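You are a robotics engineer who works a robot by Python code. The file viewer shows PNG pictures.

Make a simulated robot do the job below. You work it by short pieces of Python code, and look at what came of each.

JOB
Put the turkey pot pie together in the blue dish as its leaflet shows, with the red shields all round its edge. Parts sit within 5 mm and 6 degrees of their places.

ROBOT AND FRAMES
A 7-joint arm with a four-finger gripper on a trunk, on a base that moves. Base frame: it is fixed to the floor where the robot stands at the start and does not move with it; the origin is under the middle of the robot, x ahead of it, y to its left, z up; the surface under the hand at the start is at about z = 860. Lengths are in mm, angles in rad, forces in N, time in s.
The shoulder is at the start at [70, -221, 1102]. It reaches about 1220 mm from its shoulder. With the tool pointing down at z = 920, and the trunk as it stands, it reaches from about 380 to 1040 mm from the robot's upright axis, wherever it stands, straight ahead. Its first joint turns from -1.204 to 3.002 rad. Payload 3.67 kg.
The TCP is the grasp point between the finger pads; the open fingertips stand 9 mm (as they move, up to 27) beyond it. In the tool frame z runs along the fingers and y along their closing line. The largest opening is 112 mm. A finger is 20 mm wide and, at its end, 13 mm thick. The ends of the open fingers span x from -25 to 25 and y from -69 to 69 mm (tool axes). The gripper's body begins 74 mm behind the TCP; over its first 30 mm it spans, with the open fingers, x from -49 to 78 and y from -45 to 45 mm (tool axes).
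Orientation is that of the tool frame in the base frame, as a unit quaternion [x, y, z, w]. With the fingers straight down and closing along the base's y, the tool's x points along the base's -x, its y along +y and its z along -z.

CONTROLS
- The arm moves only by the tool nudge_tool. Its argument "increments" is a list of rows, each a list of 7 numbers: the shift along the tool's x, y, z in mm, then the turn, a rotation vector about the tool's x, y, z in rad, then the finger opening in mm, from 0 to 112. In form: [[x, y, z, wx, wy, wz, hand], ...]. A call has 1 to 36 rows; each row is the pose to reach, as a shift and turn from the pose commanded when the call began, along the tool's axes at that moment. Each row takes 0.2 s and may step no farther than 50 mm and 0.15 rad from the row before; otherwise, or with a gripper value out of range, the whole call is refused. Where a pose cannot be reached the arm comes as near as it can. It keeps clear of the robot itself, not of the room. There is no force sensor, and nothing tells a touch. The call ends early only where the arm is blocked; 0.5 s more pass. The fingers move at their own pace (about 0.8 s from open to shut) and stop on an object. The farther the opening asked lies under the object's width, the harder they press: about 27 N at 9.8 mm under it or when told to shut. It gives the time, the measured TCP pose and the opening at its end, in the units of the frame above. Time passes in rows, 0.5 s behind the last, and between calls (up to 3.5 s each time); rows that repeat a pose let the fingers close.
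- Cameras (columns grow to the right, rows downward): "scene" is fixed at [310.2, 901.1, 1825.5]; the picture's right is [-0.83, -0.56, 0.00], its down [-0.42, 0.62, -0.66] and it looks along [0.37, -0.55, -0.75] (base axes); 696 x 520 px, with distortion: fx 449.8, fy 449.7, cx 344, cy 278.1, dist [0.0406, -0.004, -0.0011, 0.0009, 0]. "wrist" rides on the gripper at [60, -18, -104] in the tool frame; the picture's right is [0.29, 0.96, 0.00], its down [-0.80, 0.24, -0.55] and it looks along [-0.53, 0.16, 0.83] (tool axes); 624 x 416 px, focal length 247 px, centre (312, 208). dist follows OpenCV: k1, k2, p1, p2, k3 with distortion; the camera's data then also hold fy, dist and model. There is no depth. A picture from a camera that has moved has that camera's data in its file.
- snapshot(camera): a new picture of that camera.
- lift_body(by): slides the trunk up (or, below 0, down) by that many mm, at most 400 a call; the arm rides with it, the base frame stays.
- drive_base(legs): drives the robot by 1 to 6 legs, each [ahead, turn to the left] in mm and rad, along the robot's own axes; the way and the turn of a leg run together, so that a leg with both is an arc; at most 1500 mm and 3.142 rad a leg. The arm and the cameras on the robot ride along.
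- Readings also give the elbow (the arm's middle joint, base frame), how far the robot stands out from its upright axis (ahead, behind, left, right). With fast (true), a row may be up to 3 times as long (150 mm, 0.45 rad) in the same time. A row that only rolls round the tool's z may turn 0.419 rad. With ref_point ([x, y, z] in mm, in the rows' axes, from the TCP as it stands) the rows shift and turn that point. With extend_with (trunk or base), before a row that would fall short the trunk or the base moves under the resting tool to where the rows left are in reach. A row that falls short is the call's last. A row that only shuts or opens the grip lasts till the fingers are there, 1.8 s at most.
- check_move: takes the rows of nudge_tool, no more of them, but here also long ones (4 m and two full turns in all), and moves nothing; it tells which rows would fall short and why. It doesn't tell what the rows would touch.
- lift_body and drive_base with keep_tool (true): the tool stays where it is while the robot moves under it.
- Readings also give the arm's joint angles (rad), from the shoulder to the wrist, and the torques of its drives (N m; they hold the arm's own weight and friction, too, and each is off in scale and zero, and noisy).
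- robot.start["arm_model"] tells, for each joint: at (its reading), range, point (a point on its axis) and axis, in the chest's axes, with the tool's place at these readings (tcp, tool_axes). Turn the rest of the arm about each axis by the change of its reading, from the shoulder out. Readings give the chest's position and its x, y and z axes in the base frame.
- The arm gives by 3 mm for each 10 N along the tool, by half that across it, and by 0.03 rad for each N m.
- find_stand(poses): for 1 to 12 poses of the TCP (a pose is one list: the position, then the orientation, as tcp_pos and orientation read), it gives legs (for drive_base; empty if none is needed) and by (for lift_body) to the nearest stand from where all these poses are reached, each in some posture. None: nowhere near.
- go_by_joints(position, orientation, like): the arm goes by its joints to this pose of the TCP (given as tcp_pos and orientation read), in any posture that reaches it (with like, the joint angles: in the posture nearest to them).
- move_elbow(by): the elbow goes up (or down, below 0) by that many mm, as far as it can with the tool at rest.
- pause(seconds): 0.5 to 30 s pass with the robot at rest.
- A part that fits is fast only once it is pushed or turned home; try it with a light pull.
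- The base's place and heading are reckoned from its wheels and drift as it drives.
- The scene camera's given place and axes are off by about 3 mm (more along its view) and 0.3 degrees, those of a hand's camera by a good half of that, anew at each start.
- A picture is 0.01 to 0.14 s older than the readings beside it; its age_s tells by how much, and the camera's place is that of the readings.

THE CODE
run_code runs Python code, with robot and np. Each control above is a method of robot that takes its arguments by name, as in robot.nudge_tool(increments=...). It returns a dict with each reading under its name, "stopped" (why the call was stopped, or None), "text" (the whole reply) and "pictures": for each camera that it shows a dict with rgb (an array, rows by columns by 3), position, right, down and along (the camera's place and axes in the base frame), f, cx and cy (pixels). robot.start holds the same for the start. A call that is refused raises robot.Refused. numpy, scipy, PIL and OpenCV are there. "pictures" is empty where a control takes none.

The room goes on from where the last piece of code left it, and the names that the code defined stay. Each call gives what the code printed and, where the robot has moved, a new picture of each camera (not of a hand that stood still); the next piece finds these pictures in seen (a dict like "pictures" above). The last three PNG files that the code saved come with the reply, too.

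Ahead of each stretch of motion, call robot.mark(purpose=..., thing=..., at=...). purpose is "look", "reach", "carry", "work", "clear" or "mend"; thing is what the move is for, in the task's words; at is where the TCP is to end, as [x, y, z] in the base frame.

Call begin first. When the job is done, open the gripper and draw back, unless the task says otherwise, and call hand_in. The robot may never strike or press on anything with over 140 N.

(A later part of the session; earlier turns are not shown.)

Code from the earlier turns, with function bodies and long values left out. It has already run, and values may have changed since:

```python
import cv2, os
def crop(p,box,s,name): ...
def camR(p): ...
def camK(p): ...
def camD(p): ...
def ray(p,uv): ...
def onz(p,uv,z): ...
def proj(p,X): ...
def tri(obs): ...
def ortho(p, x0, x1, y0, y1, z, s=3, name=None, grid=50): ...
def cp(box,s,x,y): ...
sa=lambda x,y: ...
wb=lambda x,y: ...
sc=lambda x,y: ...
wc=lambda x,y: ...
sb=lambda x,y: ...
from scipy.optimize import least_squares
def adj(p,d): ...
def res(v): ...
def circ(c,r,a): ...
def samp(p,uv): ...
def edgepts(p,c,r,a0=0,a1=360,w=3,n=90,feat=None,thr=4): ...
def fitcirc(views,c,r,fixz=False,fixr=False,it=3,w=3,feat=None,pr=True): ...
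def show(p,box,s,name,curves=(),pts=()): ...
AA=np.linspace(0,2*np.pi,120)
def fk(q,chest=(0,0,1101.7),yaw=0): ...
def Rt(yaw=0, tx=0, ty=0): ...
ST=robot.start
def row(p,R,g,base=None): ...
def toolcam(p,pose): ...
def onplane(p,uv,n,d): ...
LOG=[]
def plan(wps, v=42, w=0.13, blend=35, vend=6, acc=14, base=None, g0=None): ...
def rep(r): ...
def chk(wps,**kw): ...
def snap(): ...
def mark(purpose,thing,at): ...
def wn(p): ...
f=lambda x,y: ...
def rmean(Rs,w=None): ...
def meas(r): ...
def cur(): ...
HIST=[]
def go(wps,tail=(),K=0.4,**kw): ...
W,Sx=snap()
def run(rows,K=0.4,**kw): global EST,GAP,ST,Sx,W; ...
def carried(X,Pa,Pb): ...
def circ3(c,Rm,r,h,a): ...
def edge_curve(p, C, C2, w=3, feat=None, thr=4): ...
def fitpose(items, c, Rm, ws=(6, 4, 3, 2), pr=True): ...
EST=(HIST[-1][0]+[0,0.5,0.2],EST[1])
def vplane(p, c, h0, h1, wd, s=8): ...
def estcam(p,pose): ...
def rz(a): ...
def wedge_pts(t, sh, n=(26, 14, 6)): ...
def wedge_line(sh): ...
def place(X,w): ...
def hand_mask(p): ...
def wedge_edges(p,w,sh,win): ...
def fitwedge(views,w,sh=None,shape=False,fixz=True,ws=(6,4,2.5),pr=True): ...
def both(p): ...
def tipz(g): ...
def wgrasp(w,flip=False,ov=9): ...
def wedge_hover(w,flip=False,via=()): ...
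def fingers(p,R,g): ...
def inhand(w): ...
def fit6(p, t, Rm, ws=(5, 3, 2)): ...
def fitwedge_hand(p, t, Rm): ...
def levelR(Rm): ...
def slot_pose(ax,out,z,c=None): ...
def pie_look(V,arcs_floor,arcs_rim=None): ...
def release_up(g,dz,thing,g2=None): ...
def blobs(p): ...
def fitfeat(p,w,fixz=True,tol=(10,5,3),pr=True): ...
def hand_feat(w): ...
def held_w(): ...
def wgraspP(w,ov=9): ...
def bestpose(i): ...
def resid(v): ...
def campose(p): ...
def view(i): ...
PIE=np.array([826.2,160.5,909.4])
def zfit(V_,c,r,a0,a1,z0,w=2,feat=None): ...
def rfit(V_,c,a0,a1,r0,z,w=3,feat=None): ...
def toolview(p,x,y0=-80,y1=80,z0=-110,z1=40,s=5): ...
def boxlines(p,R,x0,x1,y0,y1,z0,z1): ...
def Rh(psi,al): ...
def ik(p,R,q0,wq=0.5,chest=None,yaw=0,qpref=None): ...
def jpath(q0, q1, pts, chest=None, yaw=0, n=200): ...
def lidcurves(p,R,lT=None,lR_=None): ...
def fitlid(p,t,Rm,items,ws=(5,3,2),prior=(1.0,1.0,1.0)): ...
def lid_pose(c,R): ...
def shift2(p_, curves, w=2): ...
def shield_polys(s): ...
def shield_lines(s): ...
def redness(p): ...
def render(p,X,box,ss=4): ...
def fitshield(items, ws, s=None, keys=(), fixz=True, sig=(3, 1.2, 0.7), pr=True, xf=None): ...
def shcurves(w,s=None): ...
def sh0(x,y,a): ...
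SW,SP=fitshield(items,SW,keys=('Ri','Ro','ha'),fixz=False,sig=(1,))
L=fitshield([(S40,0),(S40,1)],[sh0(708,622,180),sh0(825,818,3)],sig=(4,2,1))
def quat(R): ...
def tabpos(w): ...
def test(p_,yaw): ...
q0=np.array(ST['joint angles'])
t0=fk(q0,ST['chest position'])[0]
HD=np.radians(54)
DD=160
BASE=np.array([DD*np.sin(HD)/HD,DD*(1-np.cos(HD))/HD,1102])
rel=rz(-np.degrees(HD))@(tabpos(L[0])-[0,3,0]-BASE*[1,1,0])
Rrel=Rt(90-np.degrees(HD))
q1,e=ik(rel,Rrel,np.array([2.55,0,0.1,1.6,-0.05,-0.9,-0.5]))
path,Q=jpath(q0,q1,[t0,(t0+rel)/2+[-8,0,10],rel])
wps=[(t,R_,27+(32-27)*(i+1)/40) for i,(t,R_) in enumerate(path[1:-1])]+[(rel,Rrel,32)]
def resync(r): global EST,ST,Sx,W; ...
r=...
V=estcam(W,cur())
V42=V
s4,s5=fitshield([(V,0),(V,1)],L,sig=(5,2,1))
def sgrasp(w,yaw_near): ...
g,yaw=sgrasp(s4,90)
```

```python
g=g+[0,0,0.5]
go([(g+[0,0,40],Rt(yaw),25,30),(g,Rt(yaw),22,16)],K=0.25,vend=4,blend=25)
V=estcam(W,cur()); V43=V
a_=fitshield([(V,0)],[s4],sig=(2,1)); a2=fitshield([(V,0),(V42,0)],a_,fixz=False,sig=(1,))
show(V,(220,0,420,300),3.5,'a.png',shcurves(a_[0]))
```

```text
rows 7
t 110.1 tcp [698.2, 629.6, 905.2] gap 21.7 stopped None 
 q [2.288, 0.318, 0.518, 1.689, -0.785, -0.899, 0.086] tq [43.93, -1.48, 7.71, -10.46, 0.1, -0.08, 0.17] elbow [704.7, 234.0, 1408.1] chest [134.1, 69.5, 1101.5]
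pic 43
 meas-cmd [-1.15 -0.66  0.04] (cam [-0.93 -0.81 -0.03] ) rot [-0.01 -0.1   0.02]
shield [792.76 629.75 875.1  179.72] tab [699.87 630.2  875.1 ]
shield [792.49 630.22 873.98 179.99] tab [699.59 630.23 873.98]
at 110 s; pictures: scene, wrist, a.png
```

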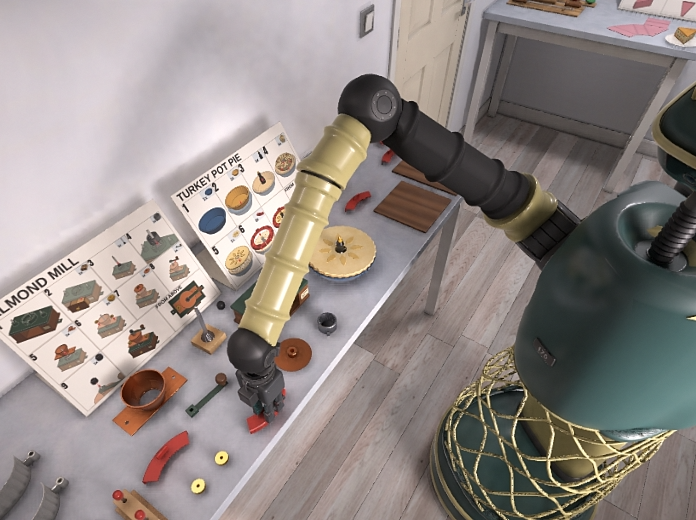

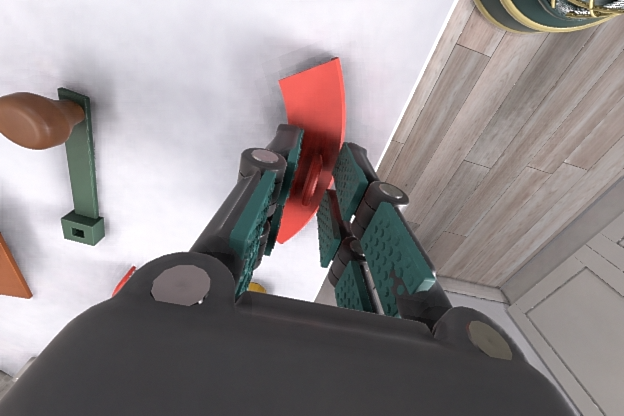

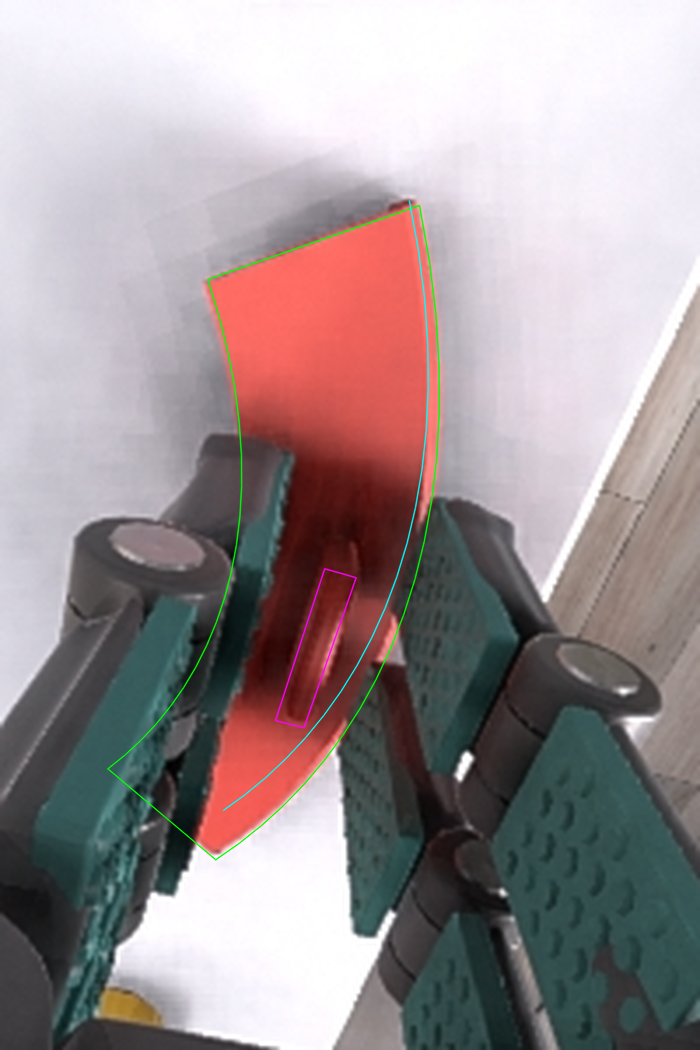

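```python
def shield_in_hand(w):
    p,R=cur(); t=R.T@(np.array(w[:3])-p); A=Rt(0)@R.T@rz(w[3])
    q=estcam(W,(np.zeros(3),Rt(0))); w0=np.r_[Rt(0)@t,np.degrees(np.arctan2(A[1,0],A[0,0]))]
    x=fitshield([(q,0)],[w0],sig=(1.5,0.8))[0]
    return Rt(0).T@x[:3],Rt(0).T@rz(x[3])
s4=a2[0]
run([[0,0,0,0,0,0,0]],K=0.1)
assert 1.5<ST['finger_gap']<7
hT,hR=shield_in_hand(s4)
p,R=slot_pose(177.7,2,980); print(p)
p0,R0=cur(); mark('carry','red shield',[p[0],p[1],947])
wps=[(p0+[0,0,75],R0,0,25),(p+[-3,50,4],R,0),(p,R,0,25)]
chk(wps)
go(wps,K=0.2,acc=10,blend=45)
hT,hR=shield_in_hand(held_w())
V=estcam(W,cur()); V45=V
show(V,(0,0,440,320),3,'a.png',shcurves(held_w())+[circ([PIE[0],PIE[1],914],98.5,AA),circ([PIE[0],PIE[1],914],16.2,AA)])
```

```text
t 110.6 tcp [698.7, 629.5, 904.9] gap 5.3 stopped None 
 q [2.286, 0.318, 0.518, 1.689, -0.785, -0.899, 0.084] tq [43.54, -1.95, 7.72, -10.75, 0.05, -0.09, 0.19] elbow [704.7, 234.0, 1408.1] chest [134.2, 69.6, 1101.5]
pic 44
 meas-cmd [-0.44 -0.08 -0.05] (cam [-0.29  0.29  0.12] ) rot [-0.03 -0.07 -0.01]
shield [  1.46 -93.45 -31.17  90.52] tab [  0.62  -0.55 -31.17]
[730.8  163.72 980.  ]
17 every row is in reach
rows 17
t 115.4 tcp [731.6, 162.6, 980.4] gap 5.3 stopped None 
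 q [2.873, 1.698, 0.606, 2.421, -1.396, -1.885, 0.251] tq [13.19, -30.69, 10.95, -2.43, 0.06, -0.14, 0.17] elbow [785.8, -288.8, 1052.3] chest [134.4, 69.4, 1100.5]
pic 45
 meas-cmd [ 0.74 -1.2   1.22] (cam [ 0.67 -1.29  2.04] ) rot [-0.07 -0.06  0.02]
shield [  1.94 -92.94 -31.17  90.81] tab [  0.62  -0.05 -31.17]
at 115 s; pictures: scene, wrist, a.png
```

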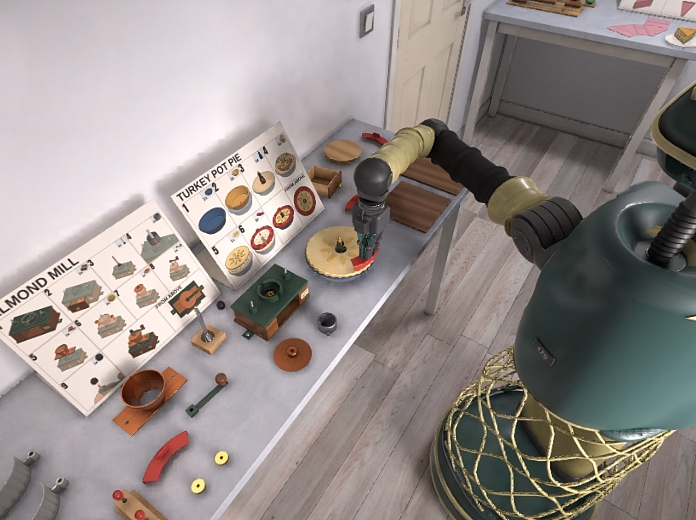

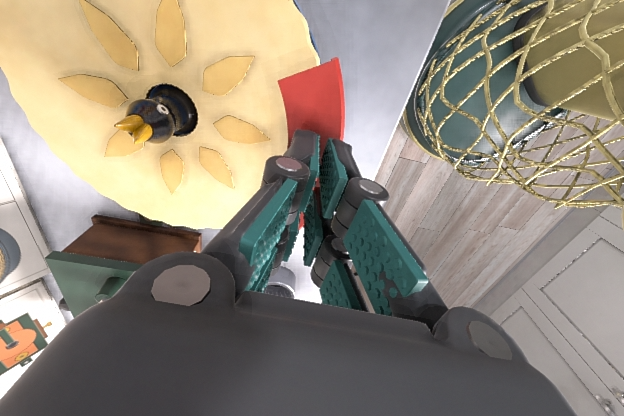

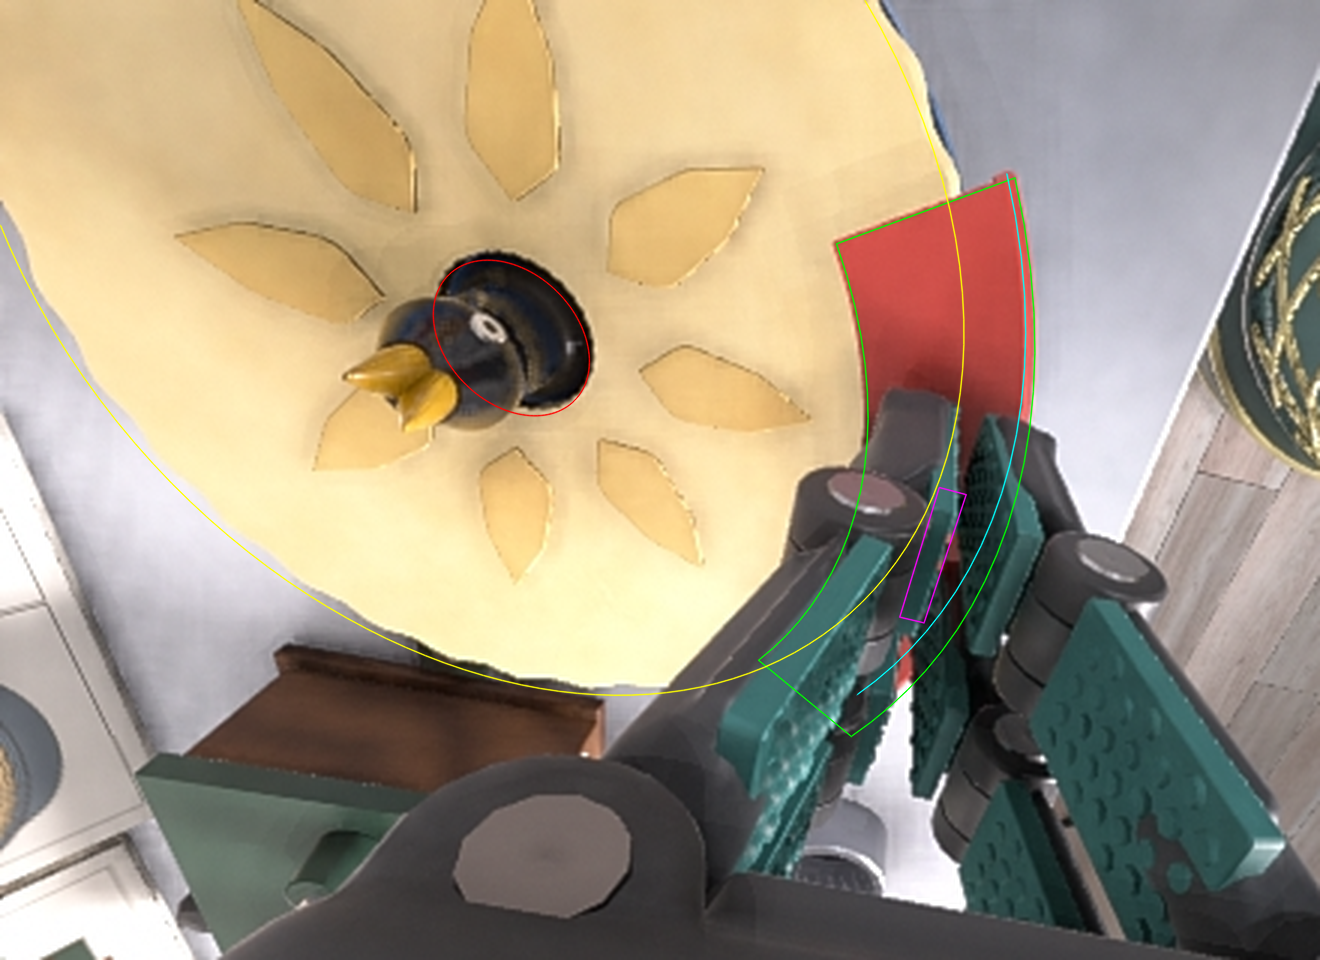

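```python
LF=np.array([26.8,35.,8.6,50.,6.8,66.])
def leaf_pts(t,lf):
    r0,r1,w1,r2,w2,r3=lf; v=np.array([[r0,0],[r1,w1],[r2,w2],[r3,0],[r2,-w2],[r1,-w1],[r0,0]]); P=[]
    for i in range(6):
        for s in(.25,.5,.75): P.append(v[i]+(v[i+1]-v[i])*(s+t))
    P=np.c_[np.array(P),np.zeros(len(P))]
    return np.vstack([P@rz(45*k).T for k in range(8)])
def leaf_lines(w,lf=None):
    r0,r1,w1,r2,w2,r3=LF if lf is None else lf; v=np.array([[r0,0,0],[r1,w1,0],[r2,w2,0],[r3,0,0],[r2,-w2,0],[r1,-w1,0],[r0,0,0]])
    return [place(v@rz(45*k).T,w) for k in range(8)]
def fitleaves(views,w,shape=False,fixz=True,ws=(5,3,2)):
    w=np.array(w,float); lf=LF.copy()
    for win in ws:
        E=[]
        for p in views:
            q=dict(p); im=p['rgb'].astype(float); ch=(im[...,0]-im[...,2])/(im[...,0]+8)*400; q['rgb']=np.dstack([ch]*3)
            e,nn,ok=edge_curve(q,place(leaf_pts(0,lf),w),place(leaf_pts(.03,lf),w),win,feat=[1,0,0],thr=5)
            bad=cv2.dilate(((im[...,0]<110)|(im[...,1]<0.68*im[...,0])|(im[...,1]>im[...,0]+3)).astype(np.uint8),np.ones((3,3),np.uint8)); bad=cv2.dilate(cv2.morphologyEx(bad,cv2.MORPH_OPEN,np.ones((7,7),np.uint8)),np.ones((5,5),np.uint8))>0
            ii=np.clip(np.round(e).astype(int),0,[623,415]); E.append((p,e,nn,ok&~bad[ii[:,1],ii[:,0]]))
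        m=np.array([1,1,0 if fixz else 1,1])
        f=lambda v:np.concatenate([((proj(p,place(leaf_pts(0,lf+v[4:]*shape),w+v[:4]*m))-e)*nn).sum(1)[ok] for p,e,nn,ok in E]+[v*.02])
        o=least_squares(f,np.zeros(10),loss='cauchy',f_scale=.5); w=w+o.x[:4]*m; lf=lf+o.x[4:]*shape
    print('lid',w,lf if shape else '','med %.2f'%np.median(np.abs(o.fun[:-10])),[int(x[3].sum()) for x in E])
    return (w,lf) if shape else w
w8,LF=fitleaves([view(8),view(24),view(13)],[1121.2,-291.2,892.3,-0.5],shape=True,fixz=False)
l40=fitleaves([view(40)],[826.3,160.5,914.3,-2.7]); fitleaves([view(40)],l40,fixz=False)
fitleaves([V45],[825.5,159,914.3,-2.7],ws=(6,4,2),fixz=False)
l45=fitleaves([V45],[825.5,159,914.3,-2.7],ws=(6,4,2))
V40=view(40)
show(V45,(0,0,340,240),3.5,'a.png',leaf_lines(l45)+[circ(l45[:3],98.5,AA),circ(l45[:3],16.2,AA)])
print('dish (old frame)'); fitcirc([(view(33),[(35,140)]),(view(31),[(35,140)]),(view(32),[(35,140)]),(view(12),[(60,85),(245,265)]),(view(10),[(55,75),(245,265)]),(view(6),[(170,230)])],[826.3,160.5,903],101,w=2.5)
```

```text
lid [1121.29 -291.1   892.35   -1.07] [25.21 34.96  9.32 51.8   7.52 66.33] med 0.36 [96, 102, 124]
lid [827.34 160.48 914.3   -2.57]  med 0.36 [105]
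lid [826.23 159.92 914.77  -2.69]  med 0.38 [105]
lid [825.7  158.92 913.66  -3.  ]  med 0.45 [139]
lid [825.33 158.76 914.3   -2.97]  med 0.38 [139]
dish (old frame)
c [825.98 160.81 905.  ] r 100.9 med px 0.50 [35, 35, 34, 16, 14, 20]
at 115 s; pictures: a.png
```

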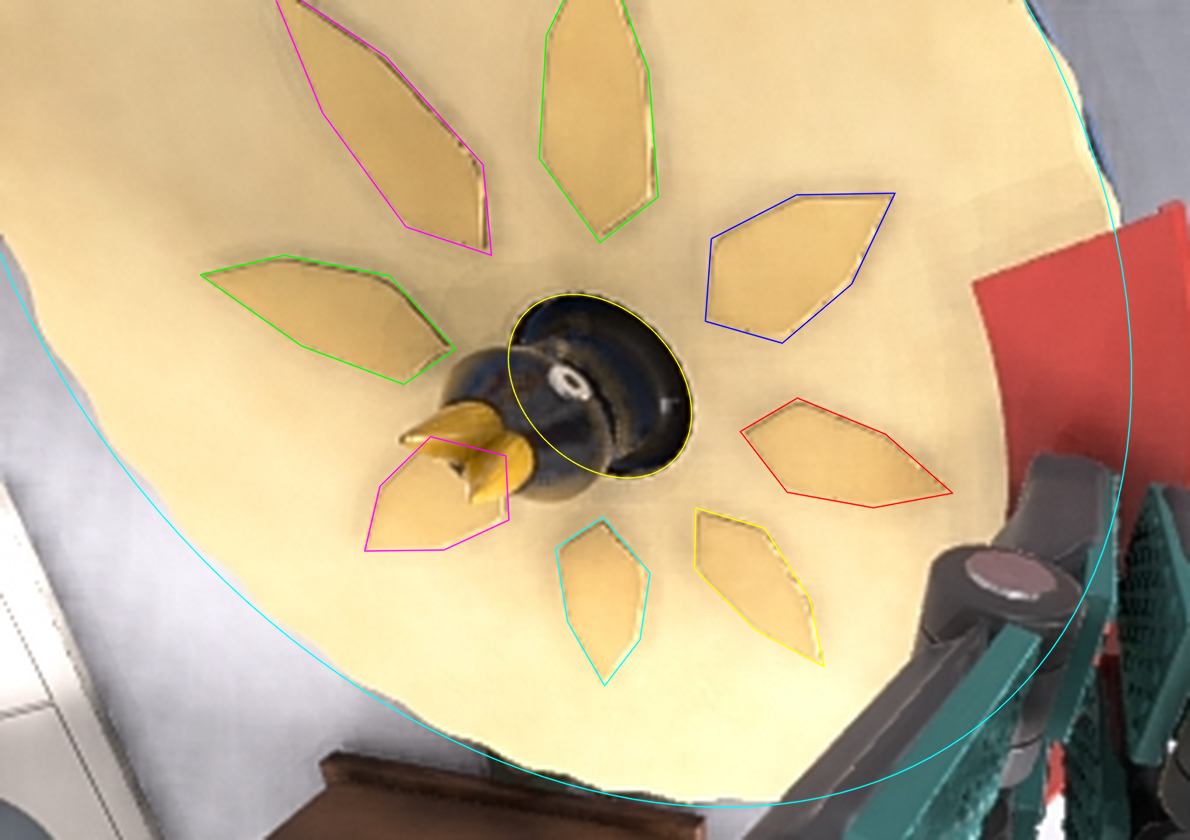

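```python
OFF=np.array([-0.4,0.5,0])
def set_shield(l,k,dz=0.):
    ax=l[3]+0.3+180+72*k
    p,R=slot_pose(ax,0,0,l[:3]+OFF); p[2]=916.7-(R@hT)[2]-0.4+dz
    return p,R
p,R=set_shield(l45,0); print(p)
go([(p+[0,0,22],R,0,12),(p,R,0,9)],K=0.15,acc=5,vend=3,blend=8)
hT,hR=shield_in_hand(held_w())
V=estcam(W,cur()); l=fitleaves([V],l45); print(held_w())
show(V,(0,0,440,320),3,'a.png',shcurves(held_w())+[circ(l[:3],98.5,AA),circ(l[:3],16.2,AA)])
crop(Sx,(295,200,400,300),8,'b.png')
```

```text
[732.05 162.97 947.47]
rows 4
t 116.7 tcp [731.3, 163.7, 947.9] gap 5.3 stopped None 
 q [2.697, 1.71, 0.686, 2.435, -1.471, -1.822, 0.237] tq [11.84, -28.4, 10.61, -1.53, 0.01, 0.04, 0.16] elbow [777.6, -298.7, 1048.5] chest [134.1, 69.4, 1103.2]
pic 46
 meas-cmd [-0.63  0.54  0.25] (cam [-0.51  0.35  0.07] ) rot [-0.06 -0.06  0.26]
shield [  2.33 -92.85 -31.17  91.1 ] tab [  0.55   0.03 -31.17]
lid [826.05 158.03 914.3   -3.25]  med 0.44 [129]
[824.79 159.79 916.35 177.65]
at 117 s; pictures: scene, wrist, a.png, b.png
```

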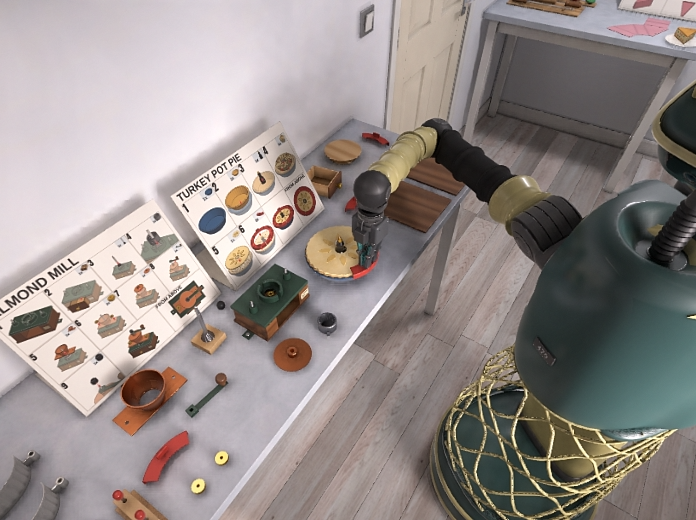

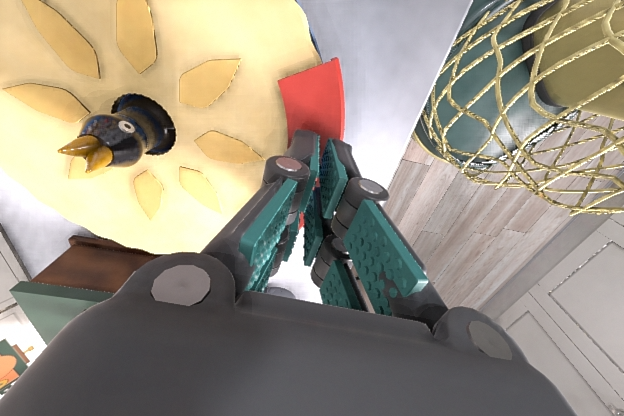

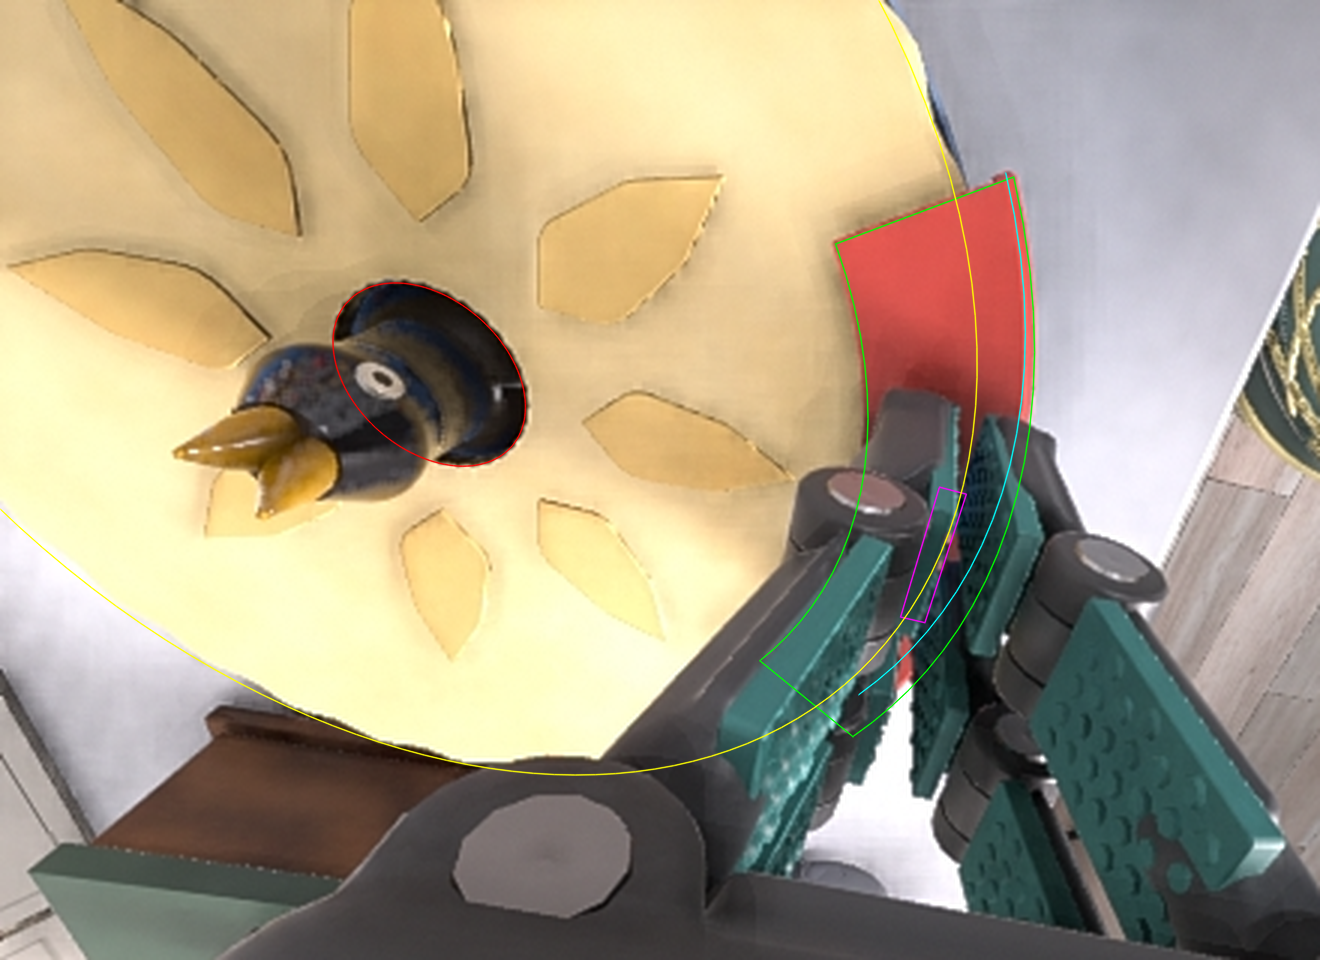

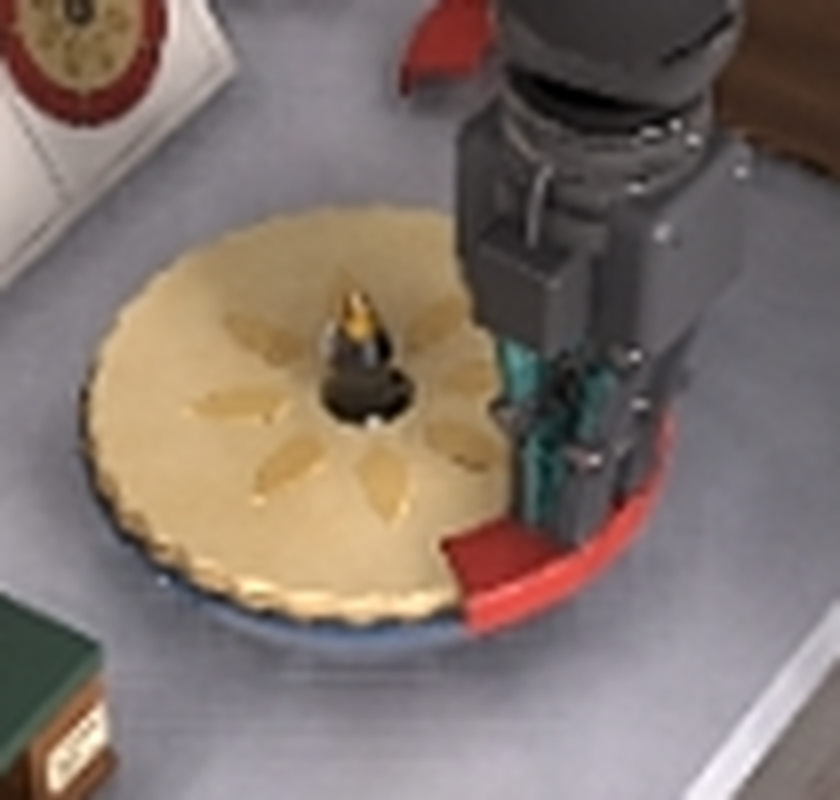

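```python
w_=held_w()
release_up(22,42,'red shield',28)
V=estcam(W,cur()); l=fitleaves([V],l45); w_[2]=916.7; P0=fitshield([(V,0)],[w_],sig=(2,1))[0]; print('off',P0[:2]-l[:2]-OFF[:2],P0[3]-l[3])
show(V,(0,0,440,320),3,'a.png',shcurves(P0)+[circ(l[:3],98.5,AA)])
g,yaw=sgrasp(s5,90)
mark('reach','red shield',g)
r=robot.move_elbow(by=480); print(r['text'].split('\n')[-1]); e0=cur(); resync(r); print('moved',cur()[0]-e0[0])
EST=((e0[0]+cur()[0])/2,rmean([e0[1],cur()[1]]))
```

```text
t 118.9 tcp [731.4, 162.6, 989.6] gap 27.5 stopped None 
 q [2.644, 1.662, 0.836, 2.414, -1.368, -1.85, 0.257] tq [12.58, -27.32, 10.94, -3.15, 0.02, -0.07, 0.17] elbow [785.3, -294.8, 1069.6] chest [134.6, 69.6, 1100.2]
pic 47
 meas-cmd [-0.11  0.5   0.07] (cam [0.34 1.45 0.05] ) rot [ 0.33  0.11 -0.1 ]
lid [826.21 158.15 914.3   -2.8 ]  med 0.36 [131]
shield [826.55 156.51 916.7  175.84] tab [733.9  163.24 916.7 ]
off [ 0.74 -2.14] 178.63845710151404
Traceback (most recent call last):
  File "code75", line 8, in <module>
    r=robot.move_elbow(by=480); print(r['text'].split('\n')[-1]); e0=cur(); resync(r); print('moved',cur()[0]-e0[0])
Refused: 480 is not a number from -400 to 400
at 119 s; pictures: scene, wrist, a.png
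```

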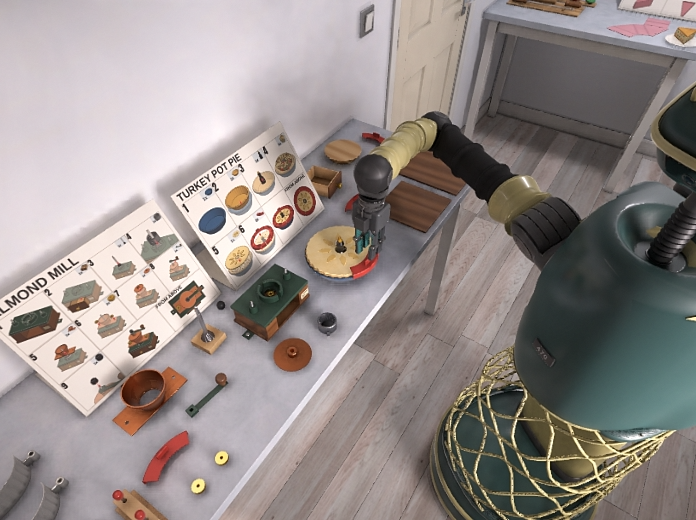

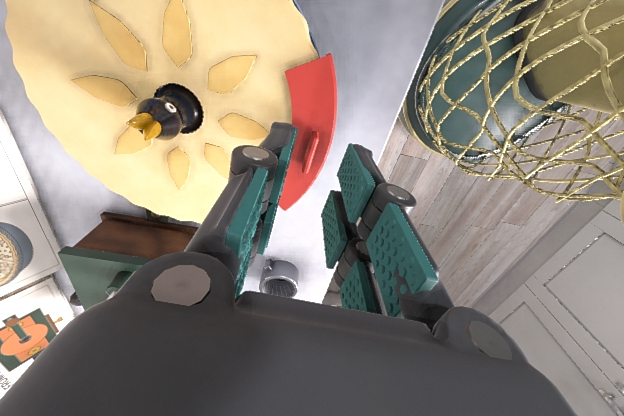

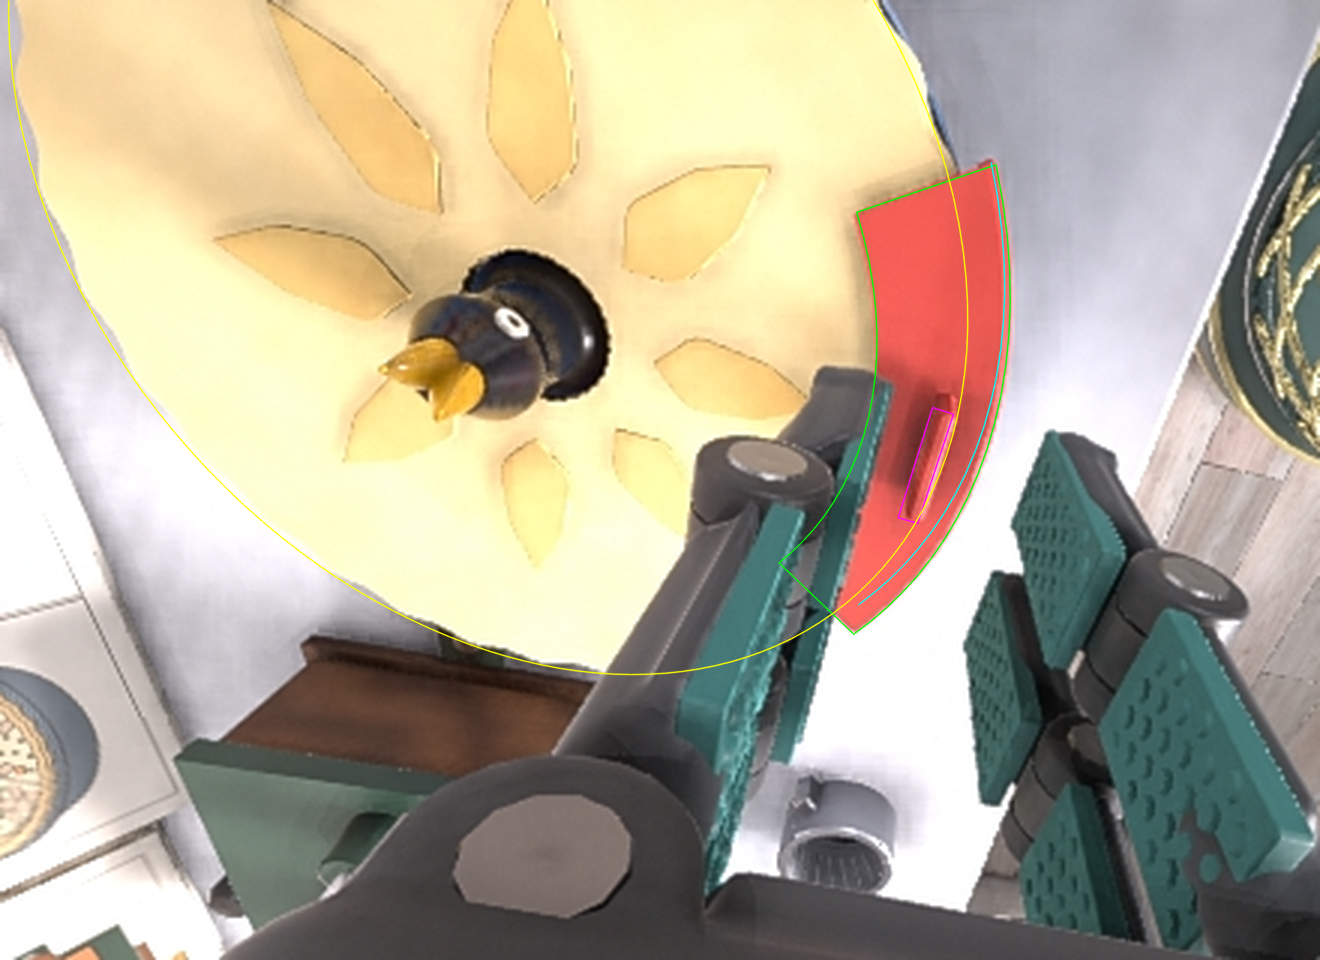

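```python
e0=cur(); r=robot.move_elbow(by=400); print(r['text']); resync(r); print('moved',cur()[0]-e0[0])
EST=((e0[0]+cur()[0])/2,rmean([e0[1],cur()[1]]))
wps=[(np.array([745,480,1005]),Rt(92),28),(g+[0,0,55],Rt(yaw),28)]
chk(wps+[(g,Rt(yaw),22)],blend=120)
```

```text
clock: 124.1
tcp_pos: [731.9, 162.5, 989.3]
orientation: [-0.684, 0.729, 0.002, 0.001]
finger_gap: 27.5
joint angles: [1.96, 1.651, 1.429, 2.426, -1.401, -1.752, 0.234]
joint torques: [12.12, -11.78, 11.45, -2.83, 0.14, -0.13, 0.14]
elbow: [777.2, -307.3, 1115.1]
out of reach, approached as far as the arm can: row 1
trunk travel left (down, up): [-550.0, 290.0]
robot x, y, heading: [135.2, 67.4, 0.951]
stands out: [483.0, 280.0, 300.0, 827.0]
chest position: [134.8, 69.9, 1123.7]
chest axes: [[0.5815, 0.8135, -0.0001], [-0.8135, 0.5815, 0.0007], [0.0006, -0.0003, 1.0]]
t 124.1 tcp [731.9, 162.5, 989.3] gap 27.5 stopped None 
 q [1.96, 1.651, 1.429, 2.426, -1.401, -1.752, 0.234] tq [12.12, -11.78, 11.45, -2.83, 0.14, -0.13, 0.14] elbow [777.2, -307.3, 1115.1] chest [134.8, 69.9, 1123.7]
pic 48
fk [731.74 163.01 988.99] meas [732.29 163.42 989.26] [135.2, 67.4, 0.951]
moved [ 0.35  0.31 -0.26]
20 every row is in reach
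at 124 s; pictures: scene, wrist
```

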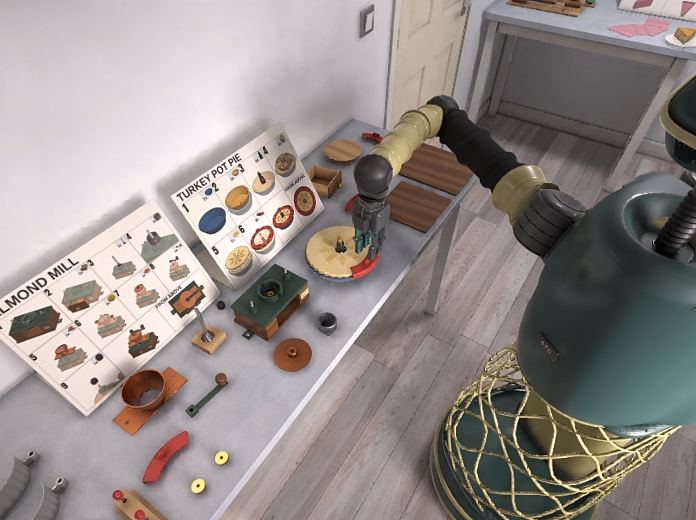

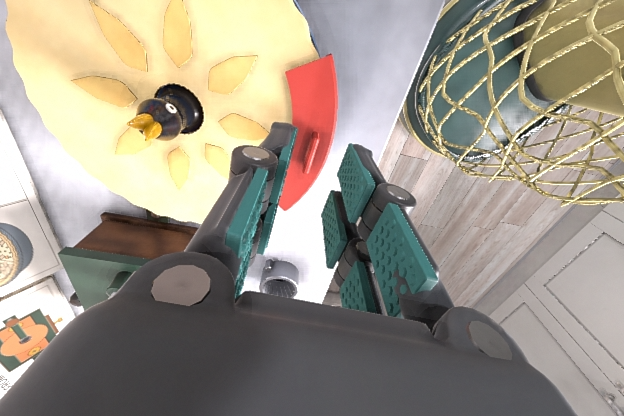

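```python
go(wps,K=0.25,blend=120)
V=estcam(W,cur()); s5=fitshield([(V,0)],[s5],sig=(4,2,1))[0]; fitshield([(V,0),(V42,0)],[s5],fixz=False,sig=(1,))
g,yaw=sgrasp(s5,90); print(g,yaw)
show(V,(130,0,430,280),3.5,'a.png',shcurves(s5)+fingers(g,Rt(yaw),22))
```

```text
rows 19
t 128.4 tcp [817.8, 822.0, 958.1] gap 27.5 stopped None 
 q [1.698, 0.276, 1.388, 0.819, -1.381, -1.552, -0.152] tq [56.49, 0.72, 10.1, -3.55, 0.09, -0.12, 0.17] elbow [736.8, 349.3, 1181.5] chest [134.5, 70.8, 1125.0]
pic 49
 meas-cmd [ 0.78 -0.86 -1.73] (cam [ 0.81 -0.98 -1.97] ) rot [-0.2   0.01 -0.23]
shield [725.76 819.84 875.1    2.89] tab [818.54 824.52 875.1 ]
shield [725.55 819.83 874.17   2.92] tab [818.33 824.56 874.17]
[818.54 824.52 904.6 ] 92.88518693295855
at 128 s; pictures: scene, wrist, a.png
```

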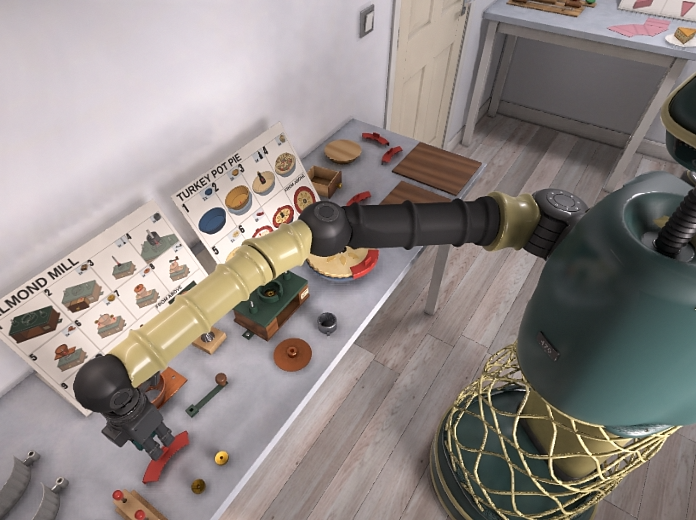

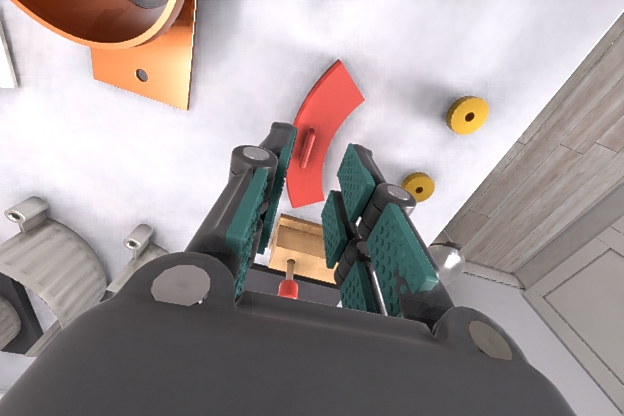

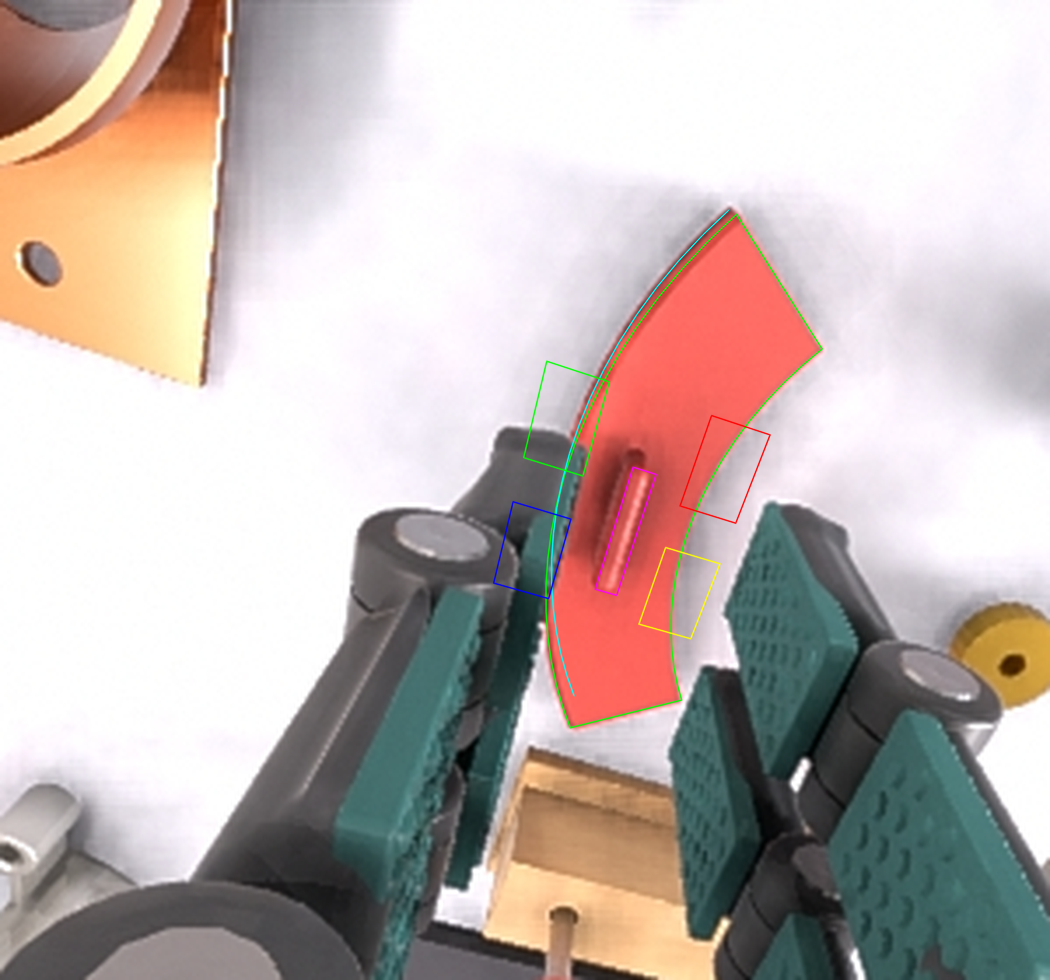

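```python
print('post',tri([(view(10),[496,289]),(view(12),[485,268]),(view(18),[578,246])]))
s5[2]=874.6; g,yaw=sgrasp(s5,90)
go([(g,Rt(yaw),20,18)],tail=[0],K=0.15,vend=4)
assert 1.5<ST['finger_gap']<7
def shield_in_hand(w):
    # the pads square and centre the tab; only its place along the pads is free
    p,R=cur(); t=R.T@(np.array(w[:3])-p); A=Rt(0)@R.T@rz(w[3])
    q=estcam(W,(np.zeros(3),Rt(0))); w0=np.r_[Rt(0)@t,np.degrees(np.arctan2(A[1,0],A[0,0]))]
    x=fitshield([(q,0)],[w0],sig=(1.5,0.8))[0]; tb=tabpos(x); a=90*np.sign(x[3]); tb[1]*=0.5
    return Rt(0).T@(tb-rz(a)[:,0]*SP['rt']),Rt(0).T@rz(a)
hT,hR=shield_in_hand(s5); print(hT)
```

```text
post (array([879.25, 331.42, 960.93]), [0.5002246589826963, 0.5742551937616889, 0.328826144301832])
rows 5
t 130.2 tcp [818.9, 825.0, 903.1] gap 5.2 stopped None 
 q [1.656, 0.274, 1.372, 0.817, -1.395, -1.499, -0.143] tq [56.66, 0.55, 10.56, -3.68, 0.17, -0.23, 0.1] elbow [733.5, 348.5, 1151.4] chest [134.8, 70.7, 1114.8]
pic 50
 meas-cmd [ 0.43  0.5  -0.7 ] (cam [ 0.49  0.51 -0.4 ] ) rot [ 0.05 -0.29  0.09]
shield [ -0.41  93.84 -29.32 -90.73] tab [ -1.59   0.95 -29.32]
[ 1.59 93.38 29.32]
at 130 s; pictures: scene, wrist
```

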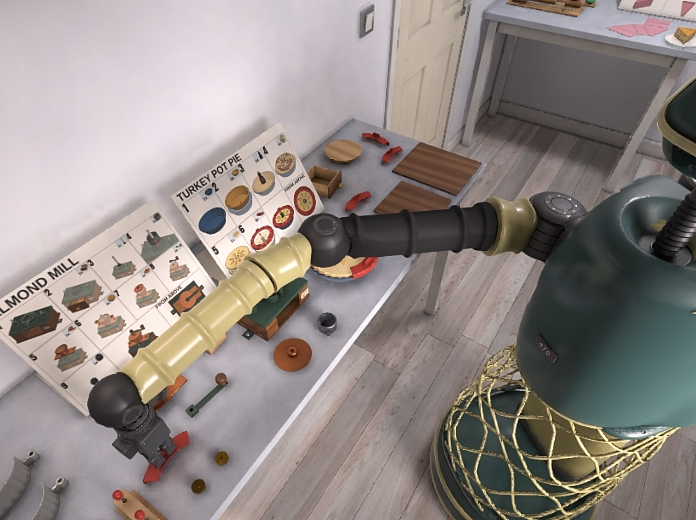

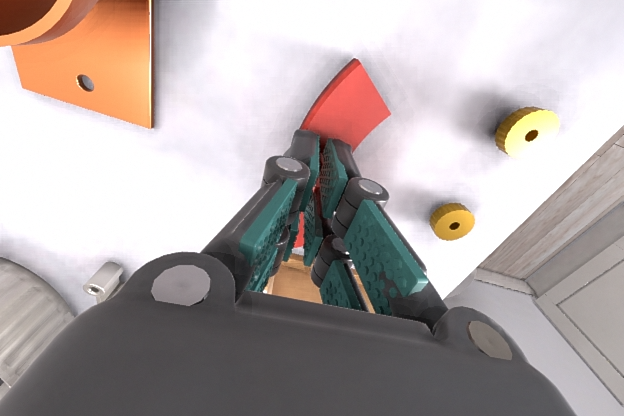

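```python
LL=np.array([825.9,158.4,914.3,-3.0])
def carry_shield(k,vias,hover=32):
    global hT,hR,V,l
    p,R=set_shield(LL,k); mark('carry','red shield',p); p=p+[0,0,hover]+rz(LL[3]+180+72*k)[:,0]*1.5
    wps=vias(p,R)+[(p,R,0,22)]
    rows=plan(wps,acc=10,blend=45); t=robot.check_move(increments=rows)['text']; print(len(rows),t)
    if not t.startswith('every'): return
    go(wps,K=0.2,acc=10,blend=45)
    hT,hR=shield_in_hand(held_w())
    V=estcam(W,cur()); l=fitleaves([V],LL,ws=(7,4,2))
    show(V,(0,0,624,330),2.2,'a.png',shcurves(held_w())+[circ(l[:3],98.5,AA),circ(l[:3],16.2,AA)]+leaf_lines(l))
p0,R0=cur()
carry_shield(3,lambda p,R:[(p0+[0,-5,70],R0,0,25),(np.array([835,600,1038]),Rt(102),0),(p+[-8,15,58],R,0)])
```

```text
22 every row is in reach
rows 22
t 135.2 tcp [904.0, 212.4, 977.4] gap 5.2 stopped None 
 q [1.963, 1.524, 1.335, 2.023, -1.491, -1.707, -0.702] tq [20.34, -13.25, 15.18, -1.19, 0.05, -0.19, 0.18] elbow [810.1, -254.9, 1130.1] chest [134.7, 68.0, 1116.9]
pic 51
 meas-cmd [ 0.51  0.2  -0.3 ] (cam [ 0.95  0.31 -0.38] ) rot [-0.16 -0.24  0.12]
shield [ -0.67  93.53 -29.32 -90.67] tab [ -1.75   0.63 -29.32]
lid [824.53 158.45 914.3   -3.05]  med 0.37 [110]
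at 135 s; pictures: scene, wrist, a.png
```

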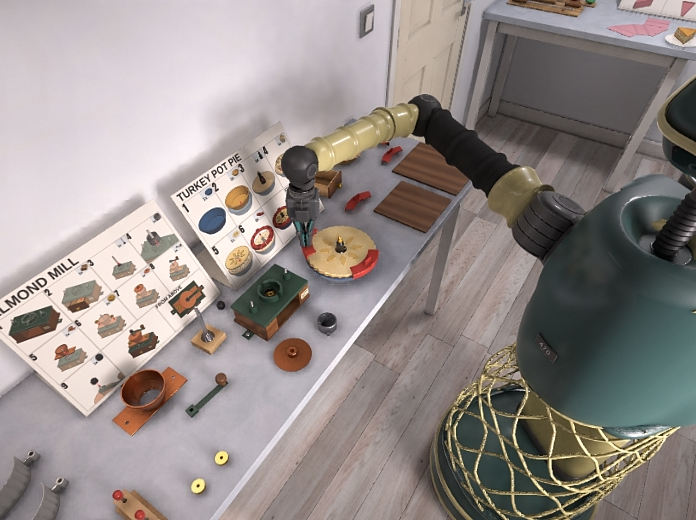

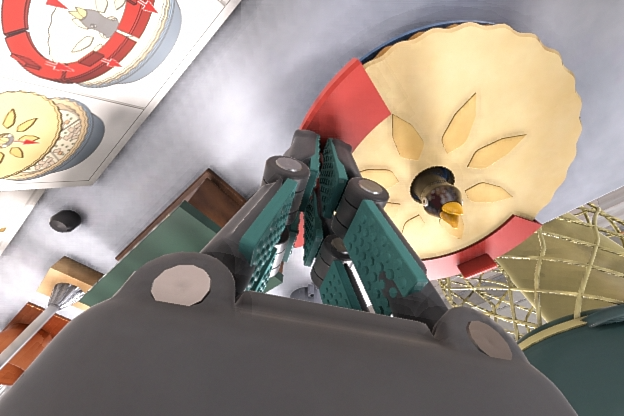

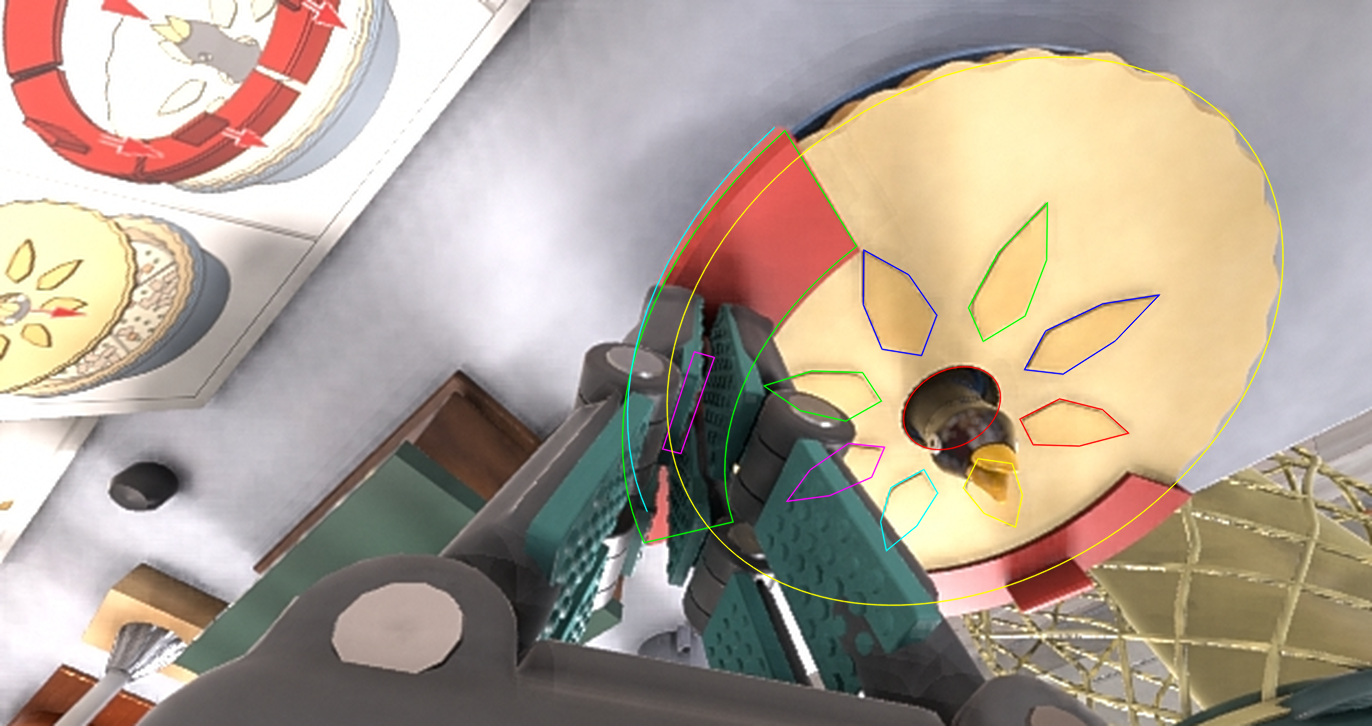

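```python
V51=V; l51=l
for V_,l_,a0,a1 in((V51,l51,-60,-10),(V45,l45,222,245),(V40,l40,100,200)):
    print(rfit(V_,l_[:3],a0,a1,101,904.5 if V_ is not V40 else 901,w=2.5))
def put_shield(l,k):
    global hT,hR,V
    p,R=set_shield(l,k)
    go([(p+[0,0,22],R,0,12),(p,R,0,9)],K=0.15,acc=5,vend=3,blend=8)
    V=estcam(W,cur()); l2=fitleaves([V],l); w=held_w(); ideal=l2[:3]+OFF+rz(l2[3]+.3+180+72*k)[:,0]*SP['rt']
    print('tab off',(tabpos(w)-ideal)[:2]); return w,l2
w_,l2=put_shield(l51*0.7+LL*0.3,3)
show(V,(100,0,624,330),2.5,'a.png',shcurves(w_)+[circ(l2[:3],98.5,AA),circ(l2[:3],16.2,AA)])
```

```text
[100.  100.6 101.4]
[ 99.8  99.9 100.3]
[ 99.2 100.4 102.6]
rows 4
t 136.3 tcp [901.6, 211.4, 945.9] gap 5.2 stopped None 
 q [1.939, 1.532, 1.299, 2.035, -1.52, -1.653, -0.702] tq [18.97, -11.42, 14.64, -1.19, 0.21, -0.07, 0.14] elbow [808.3, -259.9, 1131.5] chest [134.7, 68.0, 1116.9]
pic 52
 meas-cmd [ 0.58  0.13 -0.08] (cam [ 1.08  0.41 -0.43] ) rot [-0.14 -0.23  0.29]
lid [823.72 157.86 914.3   -3.  ]  med 0.38 [101]
tab off [1.36 0.53]
at 136 s; pictures: scene, wrist, a.png
```

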